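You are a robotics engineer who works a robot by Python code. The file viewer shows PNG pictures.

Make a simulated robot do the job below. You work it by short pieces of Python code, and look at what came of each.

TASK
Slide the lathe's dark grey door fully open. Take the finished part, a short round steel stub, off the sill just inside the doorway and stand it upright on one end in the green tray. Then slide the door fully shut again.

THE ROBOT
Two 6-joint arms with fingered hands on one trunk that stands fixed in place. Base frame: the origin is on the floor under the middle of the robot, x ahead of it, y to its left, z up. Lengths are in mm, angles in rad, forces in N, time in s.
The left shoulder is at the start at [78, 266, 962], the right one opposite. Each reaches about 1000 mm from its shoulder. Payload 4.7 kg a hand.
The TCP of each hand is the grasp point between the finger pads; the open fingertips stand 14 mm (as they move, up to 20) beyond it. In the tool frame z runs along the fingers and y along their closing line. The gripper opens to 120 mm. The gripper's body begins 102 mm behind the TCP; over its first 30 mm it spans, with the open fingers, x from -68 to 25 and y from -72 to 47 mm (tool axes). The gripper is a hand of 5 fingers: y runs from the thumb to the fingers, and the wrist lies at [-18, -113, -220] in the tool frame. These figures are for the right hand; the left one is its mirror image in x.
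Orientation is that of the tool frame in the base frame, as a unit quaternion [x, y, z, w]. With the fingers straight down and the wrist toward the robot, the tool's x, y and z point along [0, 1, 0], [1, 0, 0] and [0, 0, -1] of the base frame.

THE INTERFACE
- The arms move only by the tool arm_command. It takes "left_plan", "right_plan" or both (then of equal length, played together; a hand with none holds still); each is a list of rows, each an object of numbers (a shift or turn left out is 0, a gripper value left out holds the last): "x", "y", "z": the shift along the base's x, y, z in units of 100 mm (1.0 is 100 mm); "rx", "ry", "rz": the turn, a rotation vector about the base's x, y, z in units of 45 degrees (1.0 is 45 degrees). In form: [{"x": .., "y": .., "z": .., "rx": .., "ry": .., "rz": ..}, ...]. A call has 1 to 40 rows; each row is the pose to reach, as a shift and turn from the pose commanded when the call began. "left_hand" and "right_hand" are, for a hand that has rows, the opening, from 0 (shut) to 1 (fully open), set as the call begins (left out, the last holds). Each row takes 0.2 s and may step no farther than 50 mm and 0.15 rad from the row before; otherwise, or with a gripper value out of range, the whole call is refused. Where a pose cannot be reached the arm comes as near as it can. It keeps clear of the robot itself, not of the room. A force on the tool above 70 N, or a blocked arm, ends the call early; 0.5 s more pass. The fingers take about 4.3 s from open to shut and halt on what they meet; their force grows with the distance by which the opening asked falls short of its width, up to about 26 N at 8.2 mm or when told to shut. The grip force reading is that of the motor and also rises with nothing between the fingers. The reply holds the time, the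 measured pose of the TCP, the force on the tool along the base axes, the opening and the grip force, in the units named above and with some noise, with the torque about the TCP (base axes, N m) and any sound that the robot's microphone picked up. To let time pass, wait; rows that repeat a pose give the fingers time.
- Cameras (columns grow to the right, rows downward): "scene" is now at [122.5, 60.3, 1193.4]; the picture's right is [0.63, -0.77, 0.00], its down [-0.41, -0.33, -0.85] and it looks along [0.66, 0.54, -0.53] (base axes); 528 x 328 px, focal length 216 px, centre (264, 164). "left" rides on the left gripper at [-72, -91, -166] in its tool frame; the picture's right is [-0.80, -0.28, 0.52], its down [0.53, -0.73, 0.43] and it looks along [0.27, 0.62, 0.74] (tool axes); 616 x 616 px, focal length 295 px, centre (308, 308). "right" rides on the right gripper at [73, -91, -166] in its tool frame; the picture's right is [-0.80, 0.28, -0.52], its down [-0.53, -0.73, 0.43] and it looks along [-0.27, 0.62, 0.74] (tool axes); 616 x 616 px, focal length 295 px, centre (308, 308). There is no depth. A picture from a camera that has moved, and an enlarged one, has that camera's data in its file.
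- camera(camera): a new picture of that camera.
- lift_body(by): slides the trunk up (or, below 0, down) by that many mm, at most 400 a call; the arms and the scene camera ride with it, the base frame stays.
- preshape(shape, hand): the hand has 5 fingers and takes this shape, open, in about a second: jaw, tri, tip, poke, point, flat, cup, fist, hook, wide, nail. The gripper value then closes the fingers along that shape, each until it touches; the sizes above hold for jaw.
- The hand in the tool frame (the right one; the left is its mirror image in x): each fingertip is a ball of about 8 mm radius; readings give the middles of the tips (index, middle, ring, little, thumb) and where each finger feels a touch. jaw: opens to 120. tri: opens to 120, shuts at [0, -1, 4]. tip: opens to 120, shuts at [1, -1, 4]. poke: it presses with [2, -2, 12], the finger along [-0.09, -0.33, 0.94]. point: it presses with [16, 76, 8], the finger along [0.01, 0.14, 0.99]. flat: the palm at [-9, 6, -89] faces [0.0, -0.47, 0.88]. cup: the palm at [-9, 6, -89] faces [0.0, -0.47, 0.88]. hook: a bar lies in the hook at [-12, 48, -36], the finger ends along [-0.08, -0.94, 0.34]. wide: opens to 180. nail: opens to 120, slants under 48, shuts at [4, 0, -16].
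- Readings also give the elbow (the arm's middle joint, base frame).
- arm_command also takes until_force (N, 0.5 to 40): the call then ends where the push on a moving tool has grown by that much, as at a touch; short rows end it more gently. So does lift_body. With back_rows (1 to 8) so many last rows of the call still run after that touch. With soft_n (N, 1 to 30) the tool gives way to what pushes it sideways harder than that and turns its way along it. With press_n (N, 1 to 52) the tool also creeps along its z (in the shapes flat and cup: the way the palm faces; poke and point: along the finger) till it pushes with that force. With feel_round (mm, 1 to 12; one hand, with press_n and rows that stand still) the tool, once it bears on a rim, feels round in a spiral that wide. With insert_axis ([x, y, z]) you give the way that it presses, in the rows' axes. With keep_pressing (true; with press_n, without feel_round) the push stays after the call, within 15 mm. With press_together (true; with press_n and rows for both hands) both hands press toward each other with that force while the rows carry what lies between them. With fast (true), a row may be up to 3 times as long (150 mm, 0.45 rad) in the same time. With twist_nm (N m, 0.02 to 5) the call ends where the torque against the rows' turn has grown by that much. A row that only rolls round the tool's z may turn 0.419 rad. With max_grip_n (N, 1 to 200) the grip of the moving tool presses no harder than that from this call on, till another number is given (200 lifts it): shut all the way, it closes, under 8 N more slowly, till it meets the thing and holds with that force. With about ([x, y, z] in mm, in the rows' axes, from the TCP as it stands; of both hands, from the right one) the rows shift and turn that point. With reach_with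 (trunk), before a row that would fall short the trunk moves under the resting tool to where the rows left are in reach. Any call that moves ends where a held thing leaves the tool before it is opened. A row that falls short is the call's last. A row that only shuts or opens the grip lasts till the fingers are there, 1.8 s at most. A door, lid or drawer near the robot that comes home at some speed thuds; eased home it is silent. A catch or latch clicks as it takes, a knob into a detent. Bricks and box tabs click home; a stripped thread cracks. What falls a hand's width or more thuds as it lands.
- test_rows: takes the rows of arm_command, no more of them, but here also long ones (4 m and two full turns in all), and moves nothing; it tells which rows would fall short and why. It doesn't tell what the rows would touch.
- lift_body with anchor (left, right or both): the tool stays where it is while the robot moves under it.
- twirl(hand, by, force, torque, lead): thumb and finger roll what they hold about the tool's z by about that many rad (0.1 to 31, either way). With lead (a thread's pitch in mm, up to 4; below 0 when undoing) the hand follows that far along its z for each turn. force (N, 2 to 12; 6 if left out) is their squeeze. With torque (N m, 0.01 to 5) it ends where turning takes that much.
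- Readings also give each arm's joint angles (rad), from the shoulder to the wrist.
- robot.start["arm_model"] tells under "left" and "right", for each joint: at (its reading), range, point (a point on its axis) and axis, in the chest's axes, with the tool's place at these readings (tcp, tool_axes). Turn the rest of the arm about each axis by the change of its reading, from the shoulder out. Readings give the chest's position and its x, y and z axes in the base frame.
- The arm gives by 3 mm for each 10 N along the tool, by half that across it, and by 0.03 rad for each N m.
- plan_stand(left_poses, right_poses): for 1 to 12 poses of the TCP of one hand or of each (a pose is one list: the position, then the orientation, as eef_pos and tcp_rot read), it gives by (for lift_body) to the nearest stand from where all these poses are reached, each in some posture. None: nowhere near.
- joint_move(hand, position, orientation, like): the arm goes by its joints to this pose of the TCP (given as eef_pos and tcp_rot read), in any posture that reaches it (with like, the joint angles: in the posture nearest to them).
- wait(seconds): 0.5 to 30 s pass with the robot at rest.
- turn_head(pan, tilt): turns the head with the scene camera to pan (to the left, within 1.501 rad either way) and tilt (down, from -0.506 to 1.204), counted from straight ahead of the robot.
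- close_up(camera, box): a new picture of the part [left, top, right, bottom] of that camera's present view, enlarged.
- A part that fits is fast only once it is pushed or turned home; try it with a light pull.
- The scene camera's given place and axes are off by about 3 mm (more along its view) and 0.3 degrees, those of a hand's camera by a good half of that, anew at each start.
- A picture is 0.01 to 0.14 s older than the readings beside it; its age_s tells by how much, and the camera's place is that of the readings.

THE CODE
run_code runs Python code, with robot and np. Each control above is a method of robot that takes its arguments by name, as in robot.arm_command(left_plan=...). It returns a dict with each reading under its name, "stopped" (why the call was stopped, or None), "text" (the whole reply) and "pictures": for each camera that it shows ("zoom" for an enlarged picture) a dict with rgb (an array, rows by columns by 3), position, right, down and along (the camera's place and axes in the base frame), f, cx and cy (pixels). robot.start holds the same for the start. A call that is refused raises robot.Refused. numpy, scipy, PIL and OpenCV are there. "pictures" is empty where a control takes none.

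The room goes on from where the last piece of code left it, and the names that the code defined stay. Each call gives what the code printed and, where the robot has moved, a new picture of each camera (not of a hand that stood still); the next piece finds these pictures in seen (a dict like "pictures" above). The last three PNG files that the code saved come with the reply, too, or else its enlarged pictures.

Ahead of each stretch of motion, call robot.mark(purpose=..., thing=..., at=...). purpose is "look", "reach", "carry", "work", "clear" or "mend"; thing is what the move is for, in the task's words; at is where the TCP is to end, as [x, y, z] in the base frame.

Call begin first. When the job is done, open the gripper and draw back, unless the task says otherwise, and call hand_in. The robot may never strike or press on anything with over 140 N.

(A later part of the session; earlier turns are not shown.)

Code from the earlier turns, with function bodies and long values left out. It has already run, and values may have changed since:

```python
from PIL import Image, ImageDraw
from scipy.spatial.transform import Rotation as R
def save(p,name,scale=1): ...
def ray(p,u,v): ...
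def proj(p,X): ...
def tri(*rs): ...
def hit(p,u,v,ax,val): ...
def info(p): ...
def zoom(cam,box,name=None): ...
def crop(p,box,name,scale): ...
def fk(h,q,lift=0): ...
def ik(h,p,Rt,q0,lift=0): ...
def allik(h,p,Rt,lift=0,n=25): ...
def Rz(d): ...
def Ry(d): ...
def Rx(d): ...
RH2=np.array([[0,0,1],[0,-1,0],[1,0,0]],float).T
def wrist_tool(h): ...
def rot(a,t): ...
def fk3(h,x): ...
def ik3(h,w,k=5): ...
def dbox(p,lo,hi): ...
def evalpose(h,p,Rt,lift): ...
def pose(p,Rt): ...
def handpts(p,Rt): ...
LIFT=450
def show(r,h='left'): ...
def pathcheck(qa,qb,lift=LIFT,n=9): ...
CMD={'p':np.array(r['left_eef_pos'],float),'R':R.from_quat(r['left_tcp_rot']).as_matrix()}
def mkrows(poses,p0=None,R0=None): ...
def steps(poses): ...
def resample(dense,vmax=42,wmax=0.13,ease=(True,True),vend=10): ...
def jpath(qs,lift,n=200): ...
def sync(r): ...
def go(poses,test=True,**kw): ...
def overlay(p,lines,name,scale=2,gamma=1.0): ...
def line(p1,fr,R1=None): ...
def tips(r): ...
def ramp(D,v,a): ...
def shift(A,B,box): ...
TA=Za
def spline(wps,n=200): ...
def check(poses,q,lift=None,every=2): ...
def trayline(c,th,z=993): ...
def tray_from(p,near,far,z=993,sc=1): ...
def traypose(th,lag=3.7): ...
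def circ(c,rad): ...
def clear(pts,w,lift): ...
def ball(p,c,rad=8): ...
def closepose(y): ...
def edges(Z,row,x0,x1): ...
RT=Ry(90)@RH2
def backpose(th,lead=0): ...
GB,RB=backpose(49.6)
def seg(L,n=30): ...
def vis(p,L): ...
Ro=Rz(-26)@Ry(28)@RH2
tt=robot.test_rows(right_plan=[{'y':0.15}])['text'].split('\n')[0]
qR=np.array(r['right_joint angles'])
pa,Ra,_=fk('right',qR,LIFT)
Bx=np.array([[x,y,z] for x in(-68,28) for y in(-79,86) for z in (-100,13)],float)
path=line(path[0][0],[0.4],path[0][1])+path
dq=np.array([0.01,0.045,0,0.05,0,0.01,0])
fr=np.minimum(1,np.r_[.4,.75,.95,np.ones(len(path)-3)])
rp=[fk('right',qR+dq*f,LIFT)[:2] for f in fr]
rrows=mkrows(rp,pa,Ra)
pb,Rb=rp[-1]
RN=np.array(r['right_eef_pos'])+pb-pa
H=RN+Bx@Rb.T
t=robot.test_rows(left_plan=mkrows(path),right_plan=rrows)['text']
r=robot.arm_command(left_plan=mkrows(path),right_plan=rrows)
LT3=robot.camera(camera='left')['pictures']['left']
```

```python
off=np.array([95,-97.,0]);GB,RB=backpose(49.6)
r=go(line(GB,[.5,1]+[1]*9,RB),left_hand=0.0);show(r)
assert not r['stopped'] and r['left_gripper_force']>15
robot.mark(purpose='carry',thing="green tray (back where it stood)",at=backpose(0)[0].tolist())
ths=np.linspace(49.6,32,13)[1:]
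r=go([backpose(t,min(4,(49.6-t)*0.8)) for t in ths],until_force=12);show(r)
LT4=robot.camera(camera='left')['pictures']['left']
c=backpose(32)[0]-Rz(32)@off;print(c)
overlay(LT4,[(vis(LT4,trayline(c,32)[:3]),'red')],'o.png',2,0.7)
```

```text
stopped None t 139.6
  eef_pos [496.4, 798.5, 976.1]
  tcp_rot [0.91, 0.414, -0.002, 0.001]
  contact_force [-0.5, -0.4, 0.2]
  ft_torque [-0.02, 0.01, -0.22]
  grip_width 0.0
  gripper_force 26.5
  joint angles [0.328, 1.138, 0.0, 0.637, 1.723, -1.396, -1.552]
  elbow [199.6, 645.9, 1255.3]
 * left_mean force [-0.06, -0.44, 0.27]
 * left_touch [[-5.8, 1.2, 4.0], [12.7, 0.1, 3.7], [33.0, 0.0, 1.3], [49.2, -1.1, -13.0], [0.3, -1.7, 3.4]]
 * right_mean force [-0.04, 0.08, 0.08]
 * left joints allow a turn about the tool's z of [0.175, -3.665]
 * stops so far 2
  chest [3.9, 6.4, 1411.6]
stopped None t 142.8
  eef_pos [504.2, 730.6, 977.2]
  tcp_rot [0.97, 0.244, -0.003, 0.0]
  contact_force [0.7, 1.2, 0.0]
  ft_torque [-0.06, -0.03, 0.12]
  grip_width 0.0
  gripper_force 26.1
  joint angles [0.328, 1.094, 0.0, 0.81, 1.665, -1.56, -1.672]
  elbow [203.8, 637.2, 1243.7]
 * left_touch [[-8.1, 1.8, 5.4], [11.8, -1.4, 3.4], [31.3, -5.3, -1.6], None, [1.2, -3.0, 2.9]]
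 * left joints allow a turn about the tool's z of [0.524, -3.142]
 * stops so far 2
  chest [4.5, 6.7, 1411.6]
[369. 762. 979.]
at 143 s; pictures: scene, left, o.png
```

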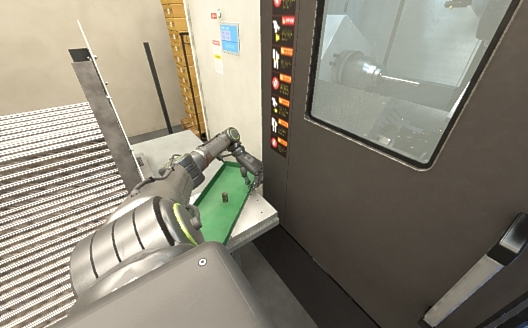

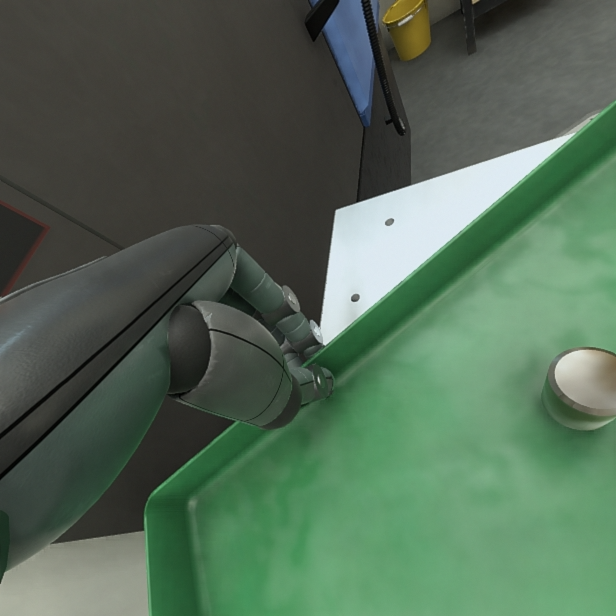

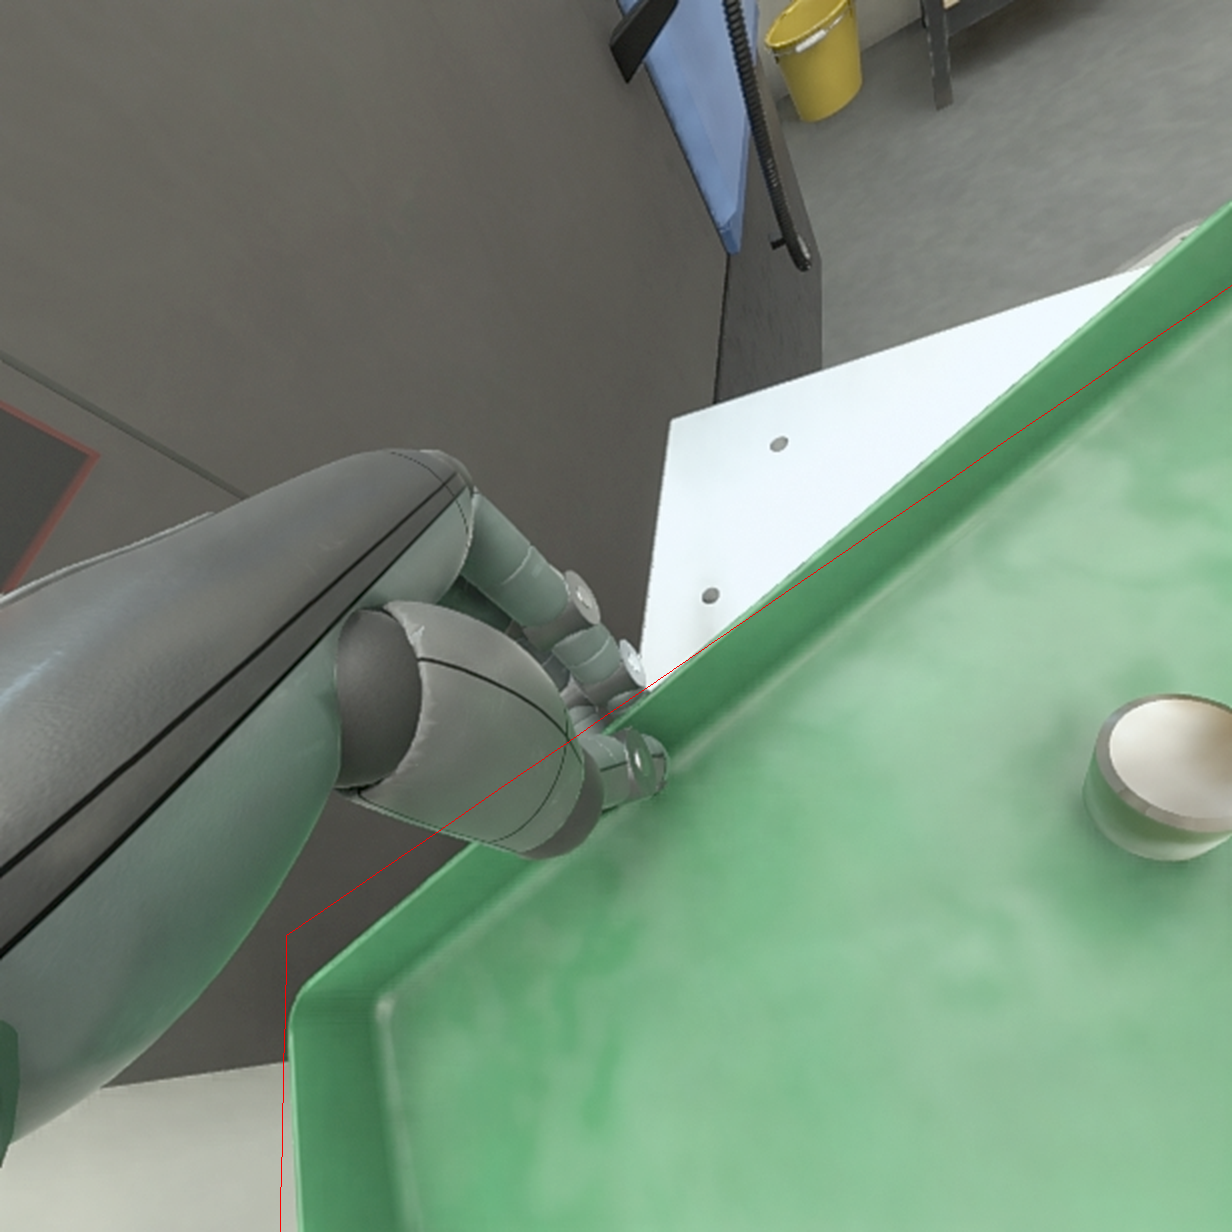

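```python
res=tray_from(LT4,[(660,685),(1230,203)],[(289,1040),(298,1228)],sc=2);print(res)
c1,th1=res[3],res[5]
o1=Rz(-th1)@np.r_[CMD['p'][:2]-c1,0];print(o1)
def backpose2(th):
    c=np.array([np.interp(th,[0,18,28,th1],[368,370.5,370.5,c1[0]]),np.interp(th,[0,th1],[706,c1[1]]),979.])
    lead=np.interp(th,[0,th1-8,th1],[12.5,12.5,th1-28])
    return c+Rz(th)@o1,Rz(th-lead)@RT
r=go([backpose2(t) for t in np.linspace(th1,20,12)[1:]],until_force=10);show(r)
LT5=robot.camera(camera='left')['pictures']['left']
c=backpose2(20)[0]-Rz(20)@o1;print(c)
overlay(LT5,[(vis(LT5,trayline(c,20)[:3]),'red')],'o.png',2,0.7)
```

```text
('corner', array([618.9, 827.7]), 'centre', array([363.9, 750. ]), 'theta', 38.7)
[  94.5 -101.2    0. ]
stopped None t 146.1
  eef_pos [493.7, 667.7, 976.8]
  tcp_rot [0.998, 0.068, -0.001, 0.002]
  contact_force [-2.4, 2.2, -0.2]
  ft_torque [-0.04, 0.0, 0.06]
  grip_width 0.0
  gripper_force 25.9
  joint angles [0.309, 1.045, 0.0, 1.002, 1.618, -1.717, -1.784]
  elbow [203.2, 630.9, 1222.4]
 * left_touch [[-3.6, 3.4, 5.4], [9.9, 0.5, 4.1], [30.1, -8.3, -1.9], None, [2.1, -0.8, 2.9]]
 * left joints allow a turn about the tool's z of [0.349, -3.142]
 * stops so far 2
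  chest [3.9, 6.2, 1411.6]
[370.5 728.7 979. ]
at 146 s; pictures: scene, left, o.png
```

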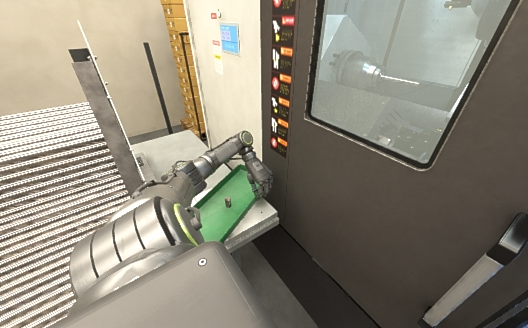

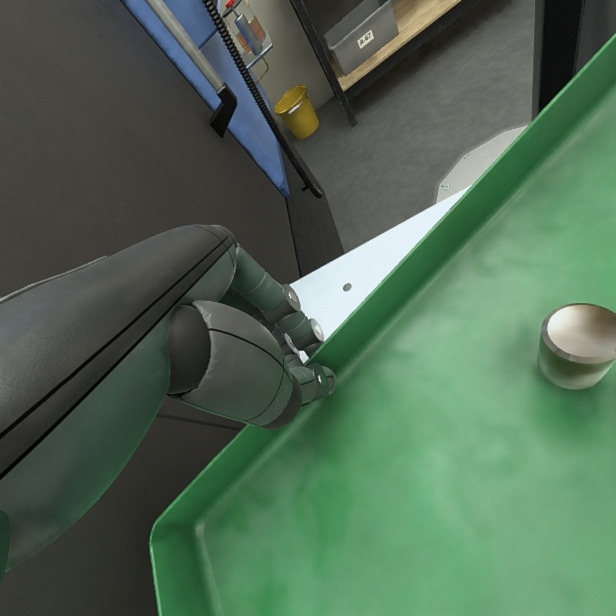

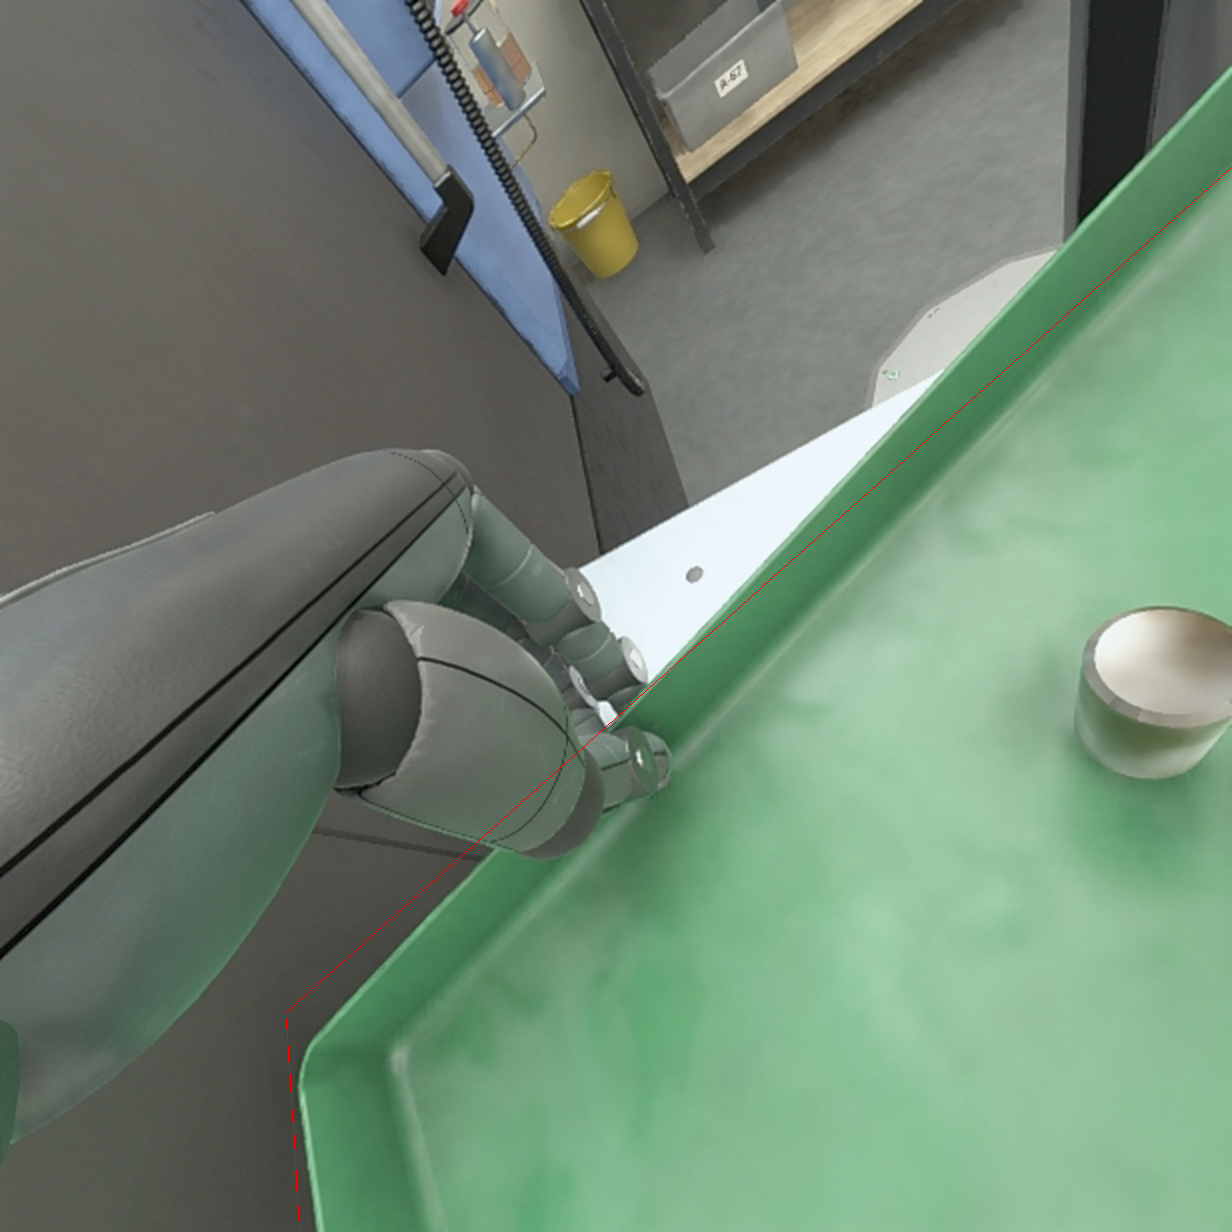

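```python
res=tray_from(LT5,[(660,672),(1230,69)],[(300,1100),(317,1228)],sc=2);print(res)
o2=Rz(-res[5])@np.r_[CMD['p'][:2]-res[3],0];print(o2)
tgt=np.array([366,679,979.])+Rz(12)@o2;print(tgt)
r=go(line(tgt,np.linspace(0,1,13)[1:],Rz(-7)@RT),until_force=10);show(r)
LT6=robot.camera(camera='left')['pictures']['left']
overlay(LT6,[(vis(LT6,trayline([366,679],12)[:3]),'red')],'o.png',2,0.7)
```

```text
('corner', array([629.1, 734.4]), 'centre', array([363.2, 716. ]), 'theta', 25.7)
[  96.1 -101.8    0. ]
[481.1 599.4 979. ]
stopped None t 149.3
  eef_pos [482.4, 600.4, 976.7]
  tcp_rot [0.998, -0.058, -0.001, 0.0]
  contact_force [-0.6, 1.0, -0.8]
  ft_torque [-0.03, 0.03, 0.21]
  grip_width 0.0
  gripper_force 26.5
  joint angles [0.267, 0.991, 0.0, 1.243, 1.583, -1.812, -1.782]
  elbow [193.3, 618.0, 1197.6]
 * left_touch [[-6.5, 2.2, 4.9], [10.9, -2.8, 3.1], None, None, [0.8, -2.7, 2.6]]
 * left joints allow a turn about the tool's z of [0.175, -3.142]
 * stops so far 2
  chest [4.5, 6.2, 1411.6]
at 149 s; pictures: scene, left, o.png
```

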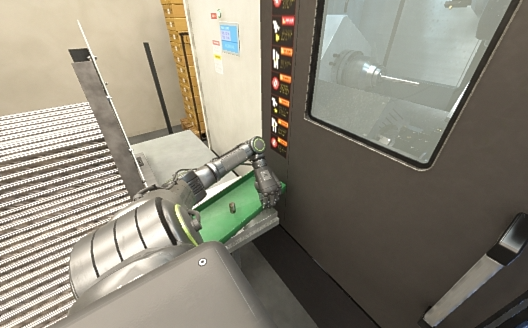

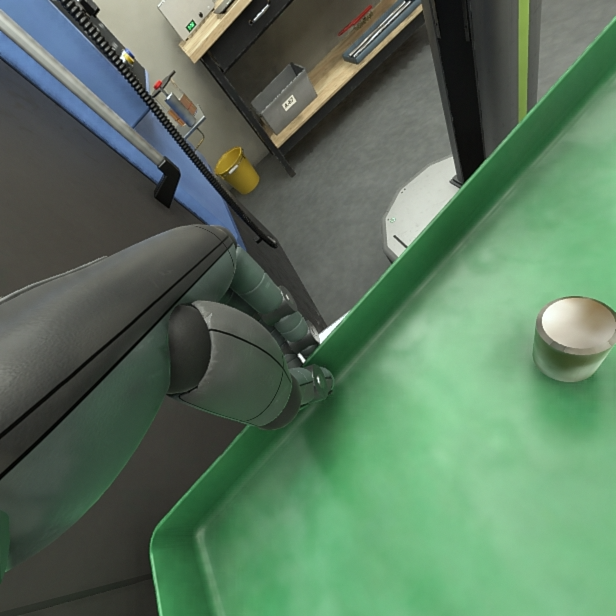

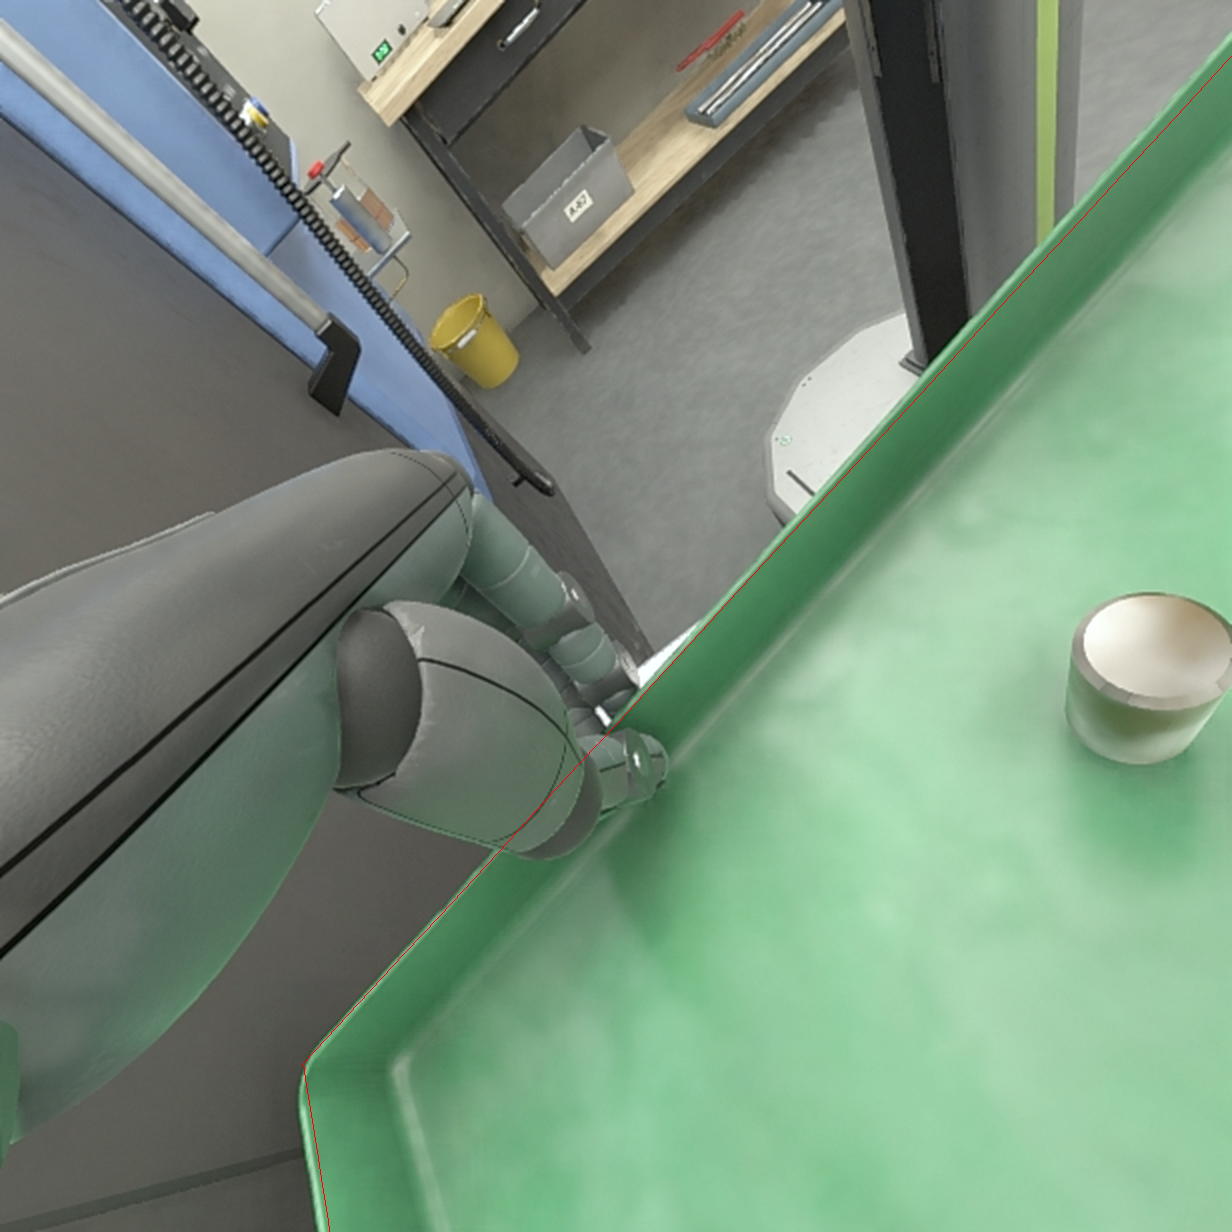

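```python
res=tray_from(LT6,[(700,622),(1230,46)],[(300,1110),(318,1228)],sc=2);print(res)
c2,th2=res[3],res[5]
qn=np.array(r['left_joint angles'])
o3=np.array([-150,-98.,0]);G4=np.r_[c2,980.]+Rz(th2)@o3;R4=Rz(th2)@RT
G5=np.array([368,713,980.])+o3
p0=CMD['p'].copy()
rel=line(p0,[.3,.65,1],Rz(4)@RT)
path=resample(spline([None,(p0,Rz(4)@RT),(p0+[-25,-6,32],Rz(10)@RT),(G4+[30,5,34],R4),(G4,R4)]),vmax=36,wmax=0.13)
check(rel+path+[(G5,Rz(-6)@RT)],qn,every=3)
t=robot.test_rows(left_plan=mkrows(rel+path+[(G5,Rz(-6)@RT)]))['text'];print(t);assert t.startswith('every')
robot.mark(purpose='reach',thing="near end of the green tray",at=G4.tolist())
r=go(rel+path,left_hand=0.33);show(r)
LT7=robot.camera(camera='left')['pictures']['left']
overlay(LT7,[(vis(LT7,trayline(c2,th2)[1:4]),'red')],'o.png',2,0.7)
```

```text
('corner', array([633.6, 631.6]), 'centre', array([370.9, 677.1]), 'theta', 12.0)
0 [481.1 599.4 979. ] 0 [0.26, 0.99, 1.24, 1.6, -1.78, -1.75] hx 554.0 hz 966.0 elb [ 192.  620. 1198.] wr [ 506.  711. 1199.] [191. 144. 359.]
3 [476.1 598.1 988.9] 0 [0.19, 1.05, 1.32, 1.67, -1.65, -1.59] hx 552.0 hz 976.0 elb [ 164.  634. 1209.] wr [ 482.  713. 1209.] [203. 168. 367.]
6 [ 399.6  580.7 1012.9] 0 [-0.12, 1.25, 1.63, 1.89, -1.36, -1.45] hx 483.0 hz 1000.0 elb [  71.  673. 1274.] wr [ 395.  695. 1233.] [238. 255. 389.]
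9 [ 301.4  560.1 1013.9] 0 [-0.54, 1.5, 1.87, 2.13, -0.97, -1.59] hx 386.0 hz 1001.0 elb [   8.  691. 1391.] wr [ 295.  675. 1234.] [239. 355. 399.]
12 [248.5 550.6 986.2] 0 [-0.71, 1.51, 1.93, 2.15, -0.84, -1.7] hx 333.0 hz 973.0 elb [ -18.  688. 1405.] wr [ 242.  665. 1207.] [212. 408. 397.]
14 [218. 615. 980.] 0 [-0.65, 1.48, 1.73, 2.14, -1.17, -2.06] hx 294.0 hz 967.0 elb [ -17.  687. 1390.] wr [ 248.  726. 1200.] [205. 402. 397.]
every row is in reach
left fingertips at the last pose, as now bent (base frame): [[214.0, 609.0, 974.0], [232.0, 611.0, 976.0], [252.0, 614.0, 981.0], [269.0, 608.0, 994.0], [220.0, 624.0, 976.0]]
stopped None t 153.4
  eef_pos [246.0, 551.1, 978.1]
  tcp_rot [0.995, 0.102, -0.001, 0.0]
  contact_force [0.4, -0.4, 1.0]
  ft_torque [-0.01, 0.0, 0.0]
  grip_width 39.5
  gripper_force 0.2
  joint angles [-0.707, 1.491, 0.0, 1.939, 2.121, -0.846, -1.684]
  elbow [-24.3, 688.7, 1397.6]
 * left joints allow a turn about the tool's z of [1.222, -1.047]
 * stops so far 2
  chest [2.5, 4.5, 1411.5]
at 153 s; pictures: scene, left, o.png
```

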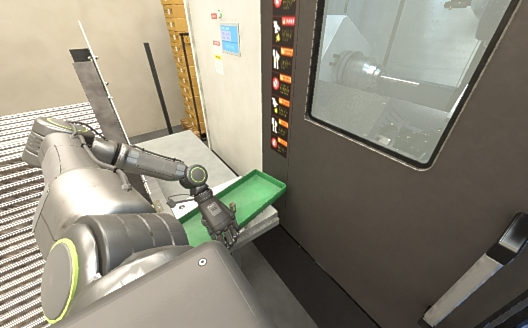

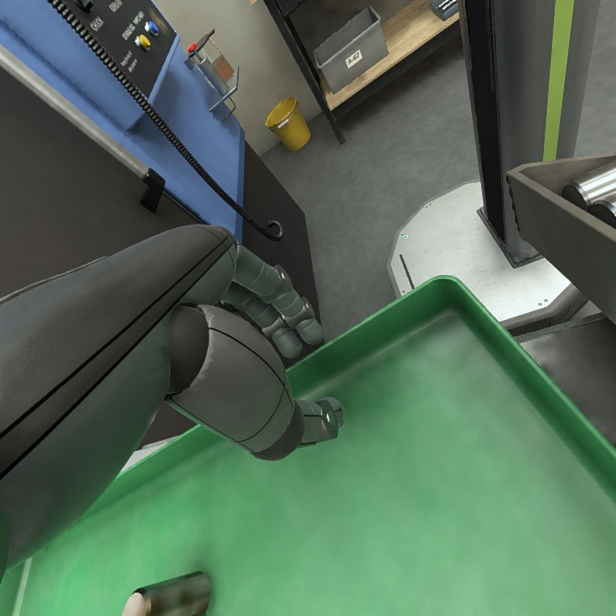

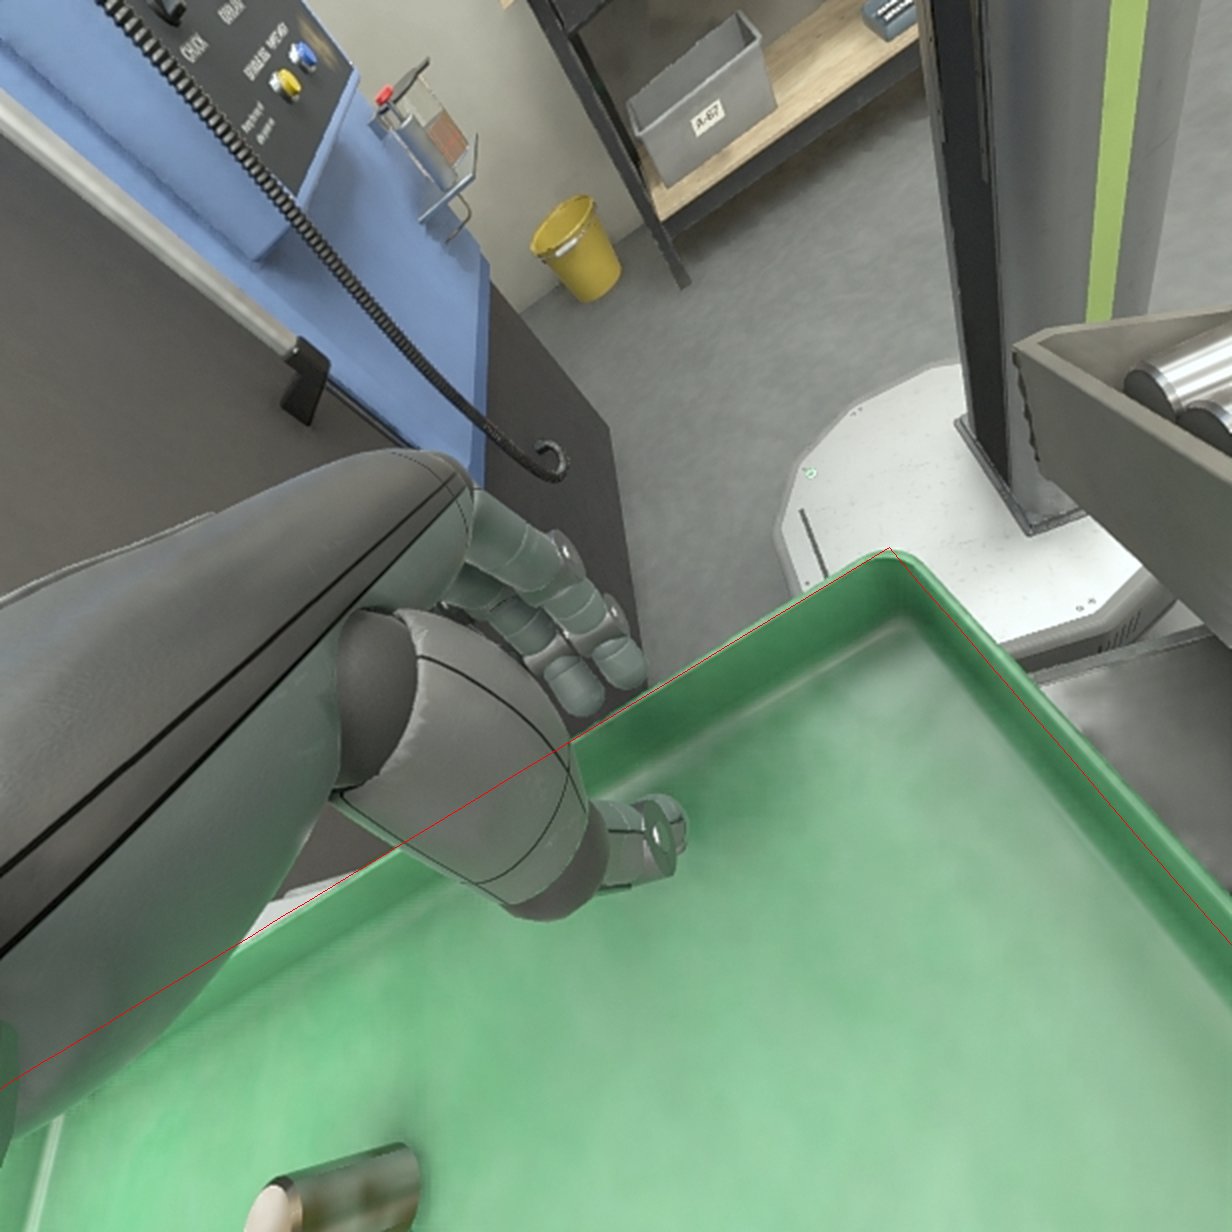

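```python
r=go([(G4,R4)]*6,left_hand=0.0);show(r)
assert not r['stopped'] and r['left_gripper_force']>12
robot.mark(purpose='carry',thing="green tray (back where it stood)",at=G5.tolist())
r=go(line(G5,ramp(70,5,1.7),Rz(-2.5)@RT),until_force=12);show(r)
LT8=robot.camera(camera='left')['pictures']['left']
overlay(LT8,[(vis(LT8,trayline([368,713],0)[1:4]),'red')],'o.png',2,0.7)
TE=zoom('scene',[225,160,313,215]);Image.fromarray(np.vstack([TA['rgb'],TE['rgb']])).resize((950,1180)).save('z1.png')
```

```text
stopped None t 156.8
  eef_pos [246.4, 550.7, 977.7]
  tcp_rot [0.995, 0.1, 0.001, 0.0]
  contact_force [1.3, -2.0, -0.2]
  ft_torque [0.01, -0.06, -0.22]
  grip_width 3.0
  gripper_force 26.1
  joint angles [-0.703, 1.485, 0.0, 1.939, 2.115, -0.852, -1.688]
  elbow [-21.2, 686.9, 1396.9]
 * left_mean force [0.5, -1.05, 0.08]
 * left_touch [[-7.0, 5.6, 4.3], [12.9, 4.4, 5.7], [31.3, 3.8, 0.6], [51.2, 4.1, -10.6], [0.5, 0.7, 1.4]]
 * right_mean force [0.05, -0.01, -0.01]
 * left joints allow a turn about the tool's z of [1.222, -1.047]
 * stops so far 2
  chest [2.7, 4.4, 1411.5]
stopped None t 160.4
  eef_pos [219.6, 615.5, 978.5]
  tcp_rot [1.0, -0.019, 0.0, 0.003]
  contact_force [2.4, -2.3, -0.3]
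  ft_torque [-0.09, 0.02, -0.05]
  grip_width 3.4
  gripper_force 26.4
  joint angles [-0.691, 1.499, 0.0, 1.74, 2.192, -1.103, -2.042]
  elbow [-17.5, 687.7, 1402.4]
 * left_touch [[-8.4, 5.5, 4.3], [12.1, 3.9, 4.5], [32.5, 2.7, -0.9], None, [-1.1, 1.7, 2.2]]
 * left joints allow a turn about the tool's z of [1.396, -0.698]
 * stops so far 2
  chest [2.5, 4.3, 1411.6]
at 160 s; pictures: scene, left, o.png, z1.png
```

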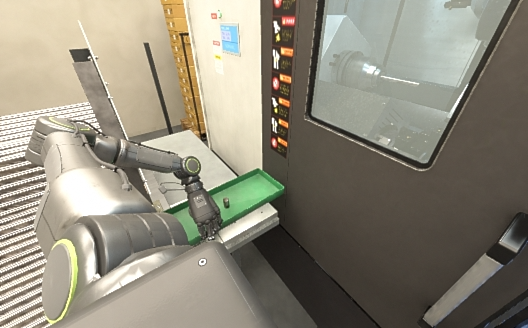

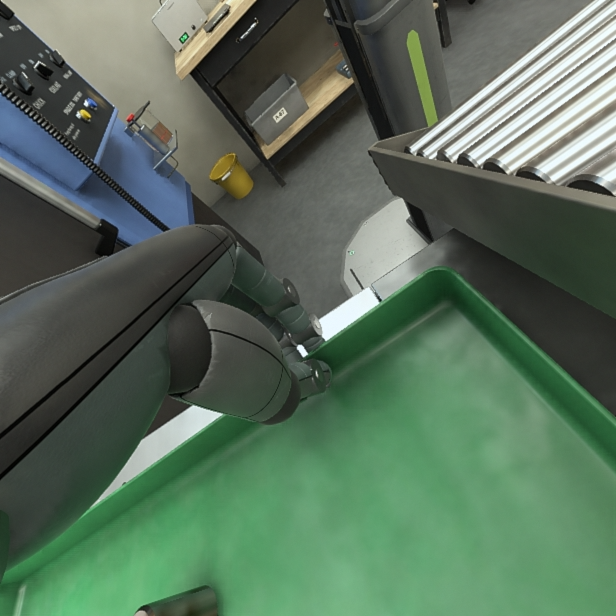

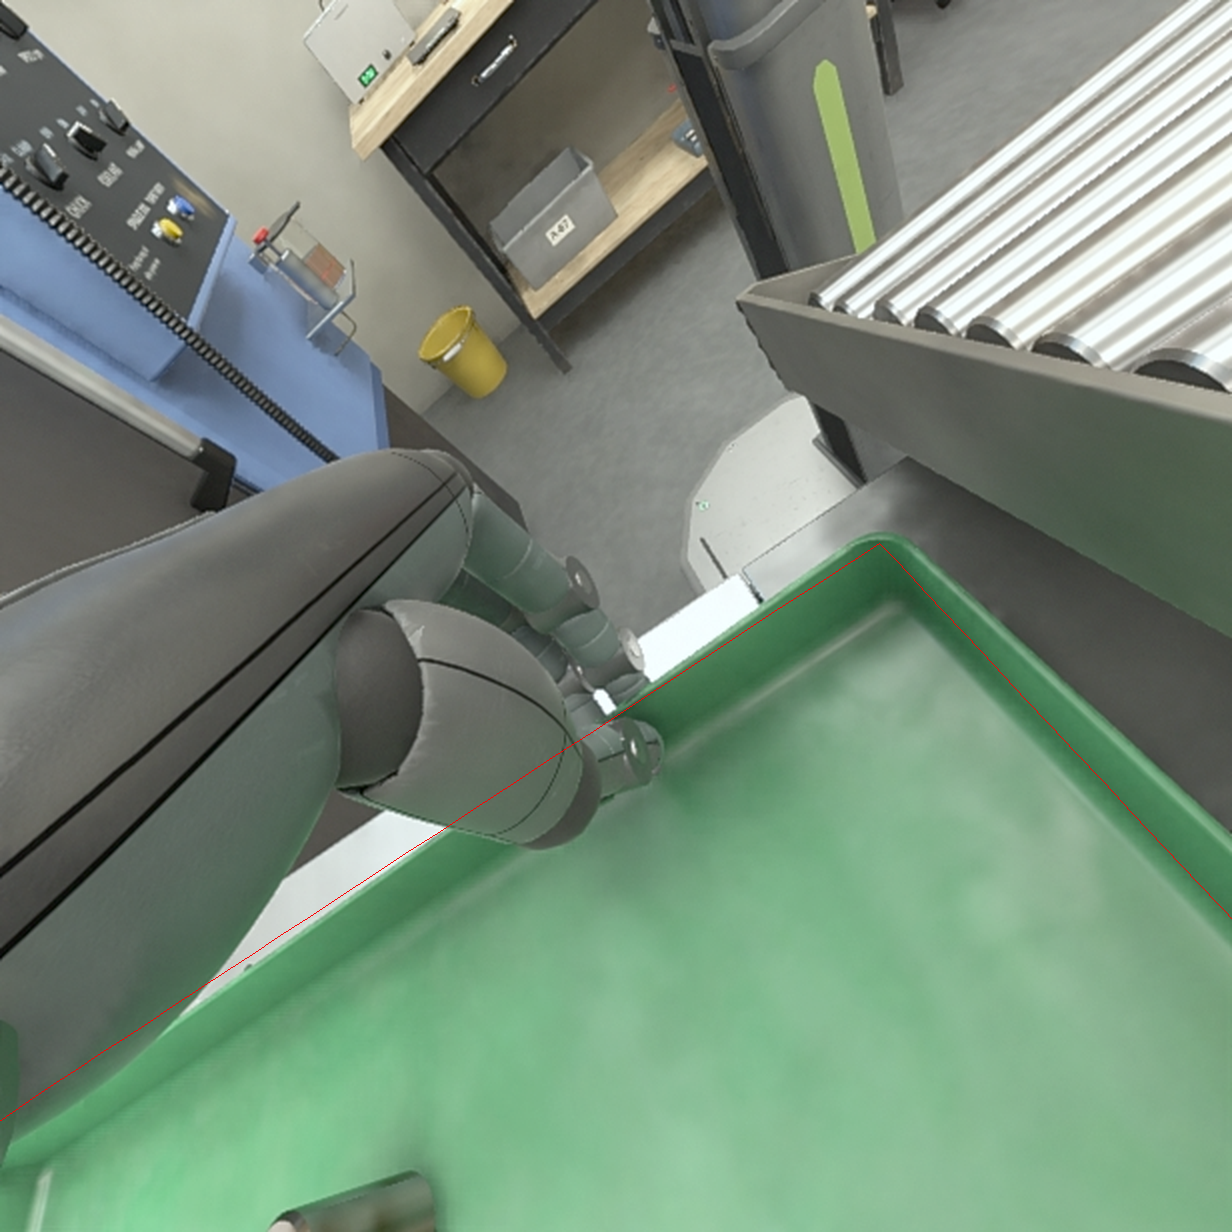

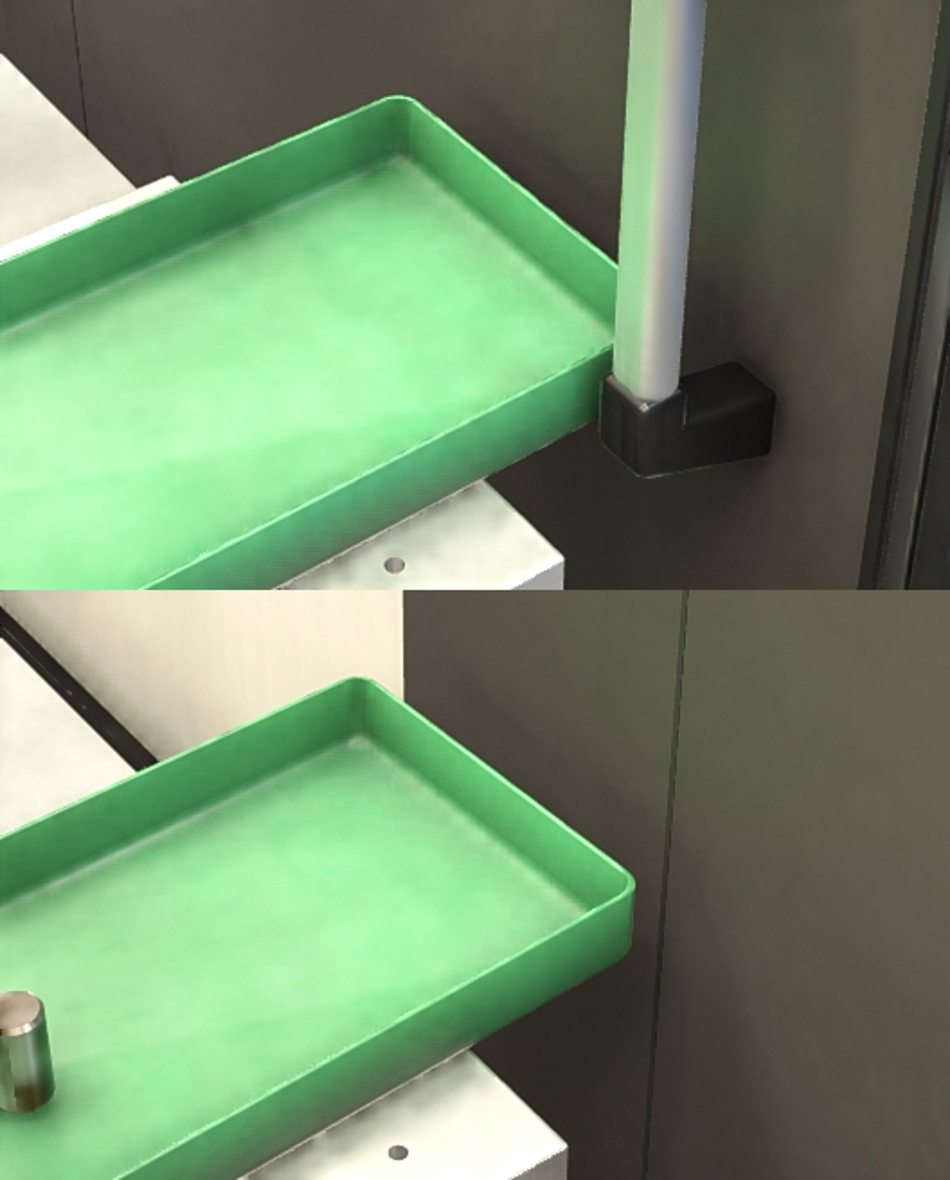

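```python
qn=np.array(r['left_joint angles'])
p0=CMD['p'].copy();R0=CMD['R'].copy();END=np.array([330,560,1095.])
rel=[(p0,R0)]*3
path=resample(spline([(p0+[8,-2,42],R0),(END,RT)]),vmax=28,wmax=0.12)
check(rel+path,qn,every=3)
robot.mark(purpose='clear',thing="green tray",at=END.tolist())
r=go(rel+path,left_hand=0.55);show(r)
Pf=robot.camera(camera='scene')['pictures']['scene']
ZF=zoom('scene',[165,160,305,260]);save(ZF,'z1.png',2.3)
ZD=zoom('right',[466,170,616,320]);save(ZD,'z2.png',1.5)
ZG=zoom('scene',[225,160,313,215])
ZH=zoom('scene',[400,200,528,328]);overlay(ZH,[([[575,26,1310],[573,26.5,1273],[574,26,954]],'red'),([[575,0,1310],[574,0,954]],'yellow')],'z3.png',2.3,0.7)
```

```text
0 [218. 615. 980.] 0 [-0.68, 1.49, 1.73, 2.18, -1.12, -2.04] hx 289.0 hz 967.0 elb [ -18.  687. 1398.] wr [ 241.  728. 1200.] [205. 409. 397.]
3 [218.7 614.9 988.6] 0 [-0.71, 1.53, 1.75, 2.23, -1.09, -2.06] hx 290.0 hz 976.0 elb [ -11.  689. 1414.] wr [ 242.  727. 1209.] [214. 408. 398.]
6 [ 243.5  605.8 1050.9] 7 [-0.97, 1.92, 1.78, 2.73, -0.9, -2.36] hx 315.0 hz 1038.0 elb [  89.  676. 1533.] wr [ 272.  721. 1265.] [270. 378. 390.]
9 [ 300.3  576.1 1088.1] 5 [-0.77, 1.92, 1.84, 2.64, -0.93, -2.1] hx 369.0 hz 1075.0 elb [  94.  675. 1537.] wr [ 324.  690. 1305.] [310. 326. 390.]
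12 [ 330.  560. 1095.] 3 [-0.86, 2.08, 1.85, 2.86, -0.83, -2.24] hx 398.0 hz 1082.0 elb [ 143.  654. 1575.] wr [ 345.  672. 1318.] [323. 305. 377.]
Traceback (most recent call last):
  File "code86", line 8, in <module>
    r=go(rel+path,left_hand=0.55);show(r)
  File "code25", line 12, in go
    if not t.startswith('every row'): raise RuntimeError(t)
                                      ^^^^^^^^^^^^^^^^^^^^^
RuntimeError: left hand would fall short: row 7, 8, 9, 10 (row 7: the arm can't take that pose from this posture; short by 17.0 mm and 0.0 rad; another posture of the arm reaches the last pose; with reach_with the robot looks for a place from which the rows are in reach)
at 160 s; pictures: scene
```

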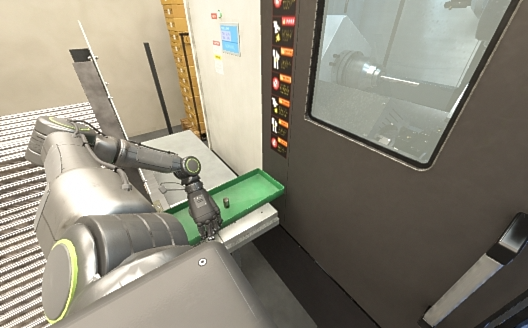

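```python
END=np.array([410,545,1095.])
path=resample(spline([(p0+[14,-2,36],R0),([310,585,1058],RT),(END,RT)]),vmax=30,wmax=0.12)
check(rel+path,qn,every=3)
robot.mark(purpose='clear',thing="green tray",at=END.tolist())
r=go(rel+path,left_hand=0.55);show(r)
ZF=zoom('scene',[165,160,305,260]);save(ZF,'z1.png',2.3)
ZD=zoom('right',[466,170,616,320]);save(ZD,'z2.png',1.5)
ZH=zoom('scene',[400,200,528,328]);overlay(ZH,[([[575,26,1310],[573,26.5,1273],[574,26,954]],'red'),([[575,0,1310],[574,0,954]],'yellow')],'z3.png',2.3,0.7)
```

```text
0 [218. 615. 980.] 0 [-0.68, 1.49, 1.73, 2.18, -1.12, -2.04] hx 289.0 hz 967.0 elb [ -18.  687. 1398.] wr [ 241.  728. 1200.] [205. 409. 397.]
3 [220.1 614.9 988.7] 0 [-0.7, 1.53, 1.74, 2.22, -1.09, -2.06] hx 292.0 hz 976.0 elb [ -11.  689. 1412.] wr [ 243.  727. 1209.] [214. 407. 398.]
6 [ 264.3  602.7 1039. ] 0 [-0.71, 1.7, 1.79, 2.39, -1.03, -2.03] hx 334.0 hz 1026.0 elb [  33.  690. 1467.] wr [ 285.  716. 1259.] [264. 365. 399.]
9 [ 334.   575.8 1068.3] 0 [-0.37, 1.55, 1.79, 2.17, -1.23, -1.69] hx 402.0 hz 1055.0 elb [  44.  695. 1400.] wr [ 352.  689. 1289.] [294. 298. 401.]
12 [ 394.1  551.6 1090.2] 0 [-0.08, 1.38, 1.76, 2.01, -1.44, -1.46] hx 462.0 hz 1077.0 elb [  86.  687. 1329.] wr [ 412.  665. 1311.] [316. 238. 397.]
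14 [ 410.  545. 1095.] 0 [-0.01, 1.34, 1.75, 1.97, -1.5, -1.41] hx 478.0 hz 1082.0 elb [ 101.  683. 1312.] wr [ 428.  658. 1315.] [313. 222. 395.]
stopped None t 165.5
  eef_pos [411.1, 547.9, 1093.5]
  tcp_rot [1.0, 0.0, -0.003, 0.0]
  contact_force [-0.1, 0.6, -0.4]
  ft_torque [0.02, 0.01, 0.0]
  grip_width 65.6
  gripper_force 0.0
  joint angles [-0.009, 1.339, 0.0, 1.752, 1.977, -1.496, -1.41]
  elbow [101.7, 680.7, 1311.0]
 * left joints allow a turn about the tool's z of [0.524, -0.873]
 * stops so far 2
  chest [4.7, 3.6, 1411.8]
at 165 s; pictures: scene, left, z1.png, z2.png, z3.png
```

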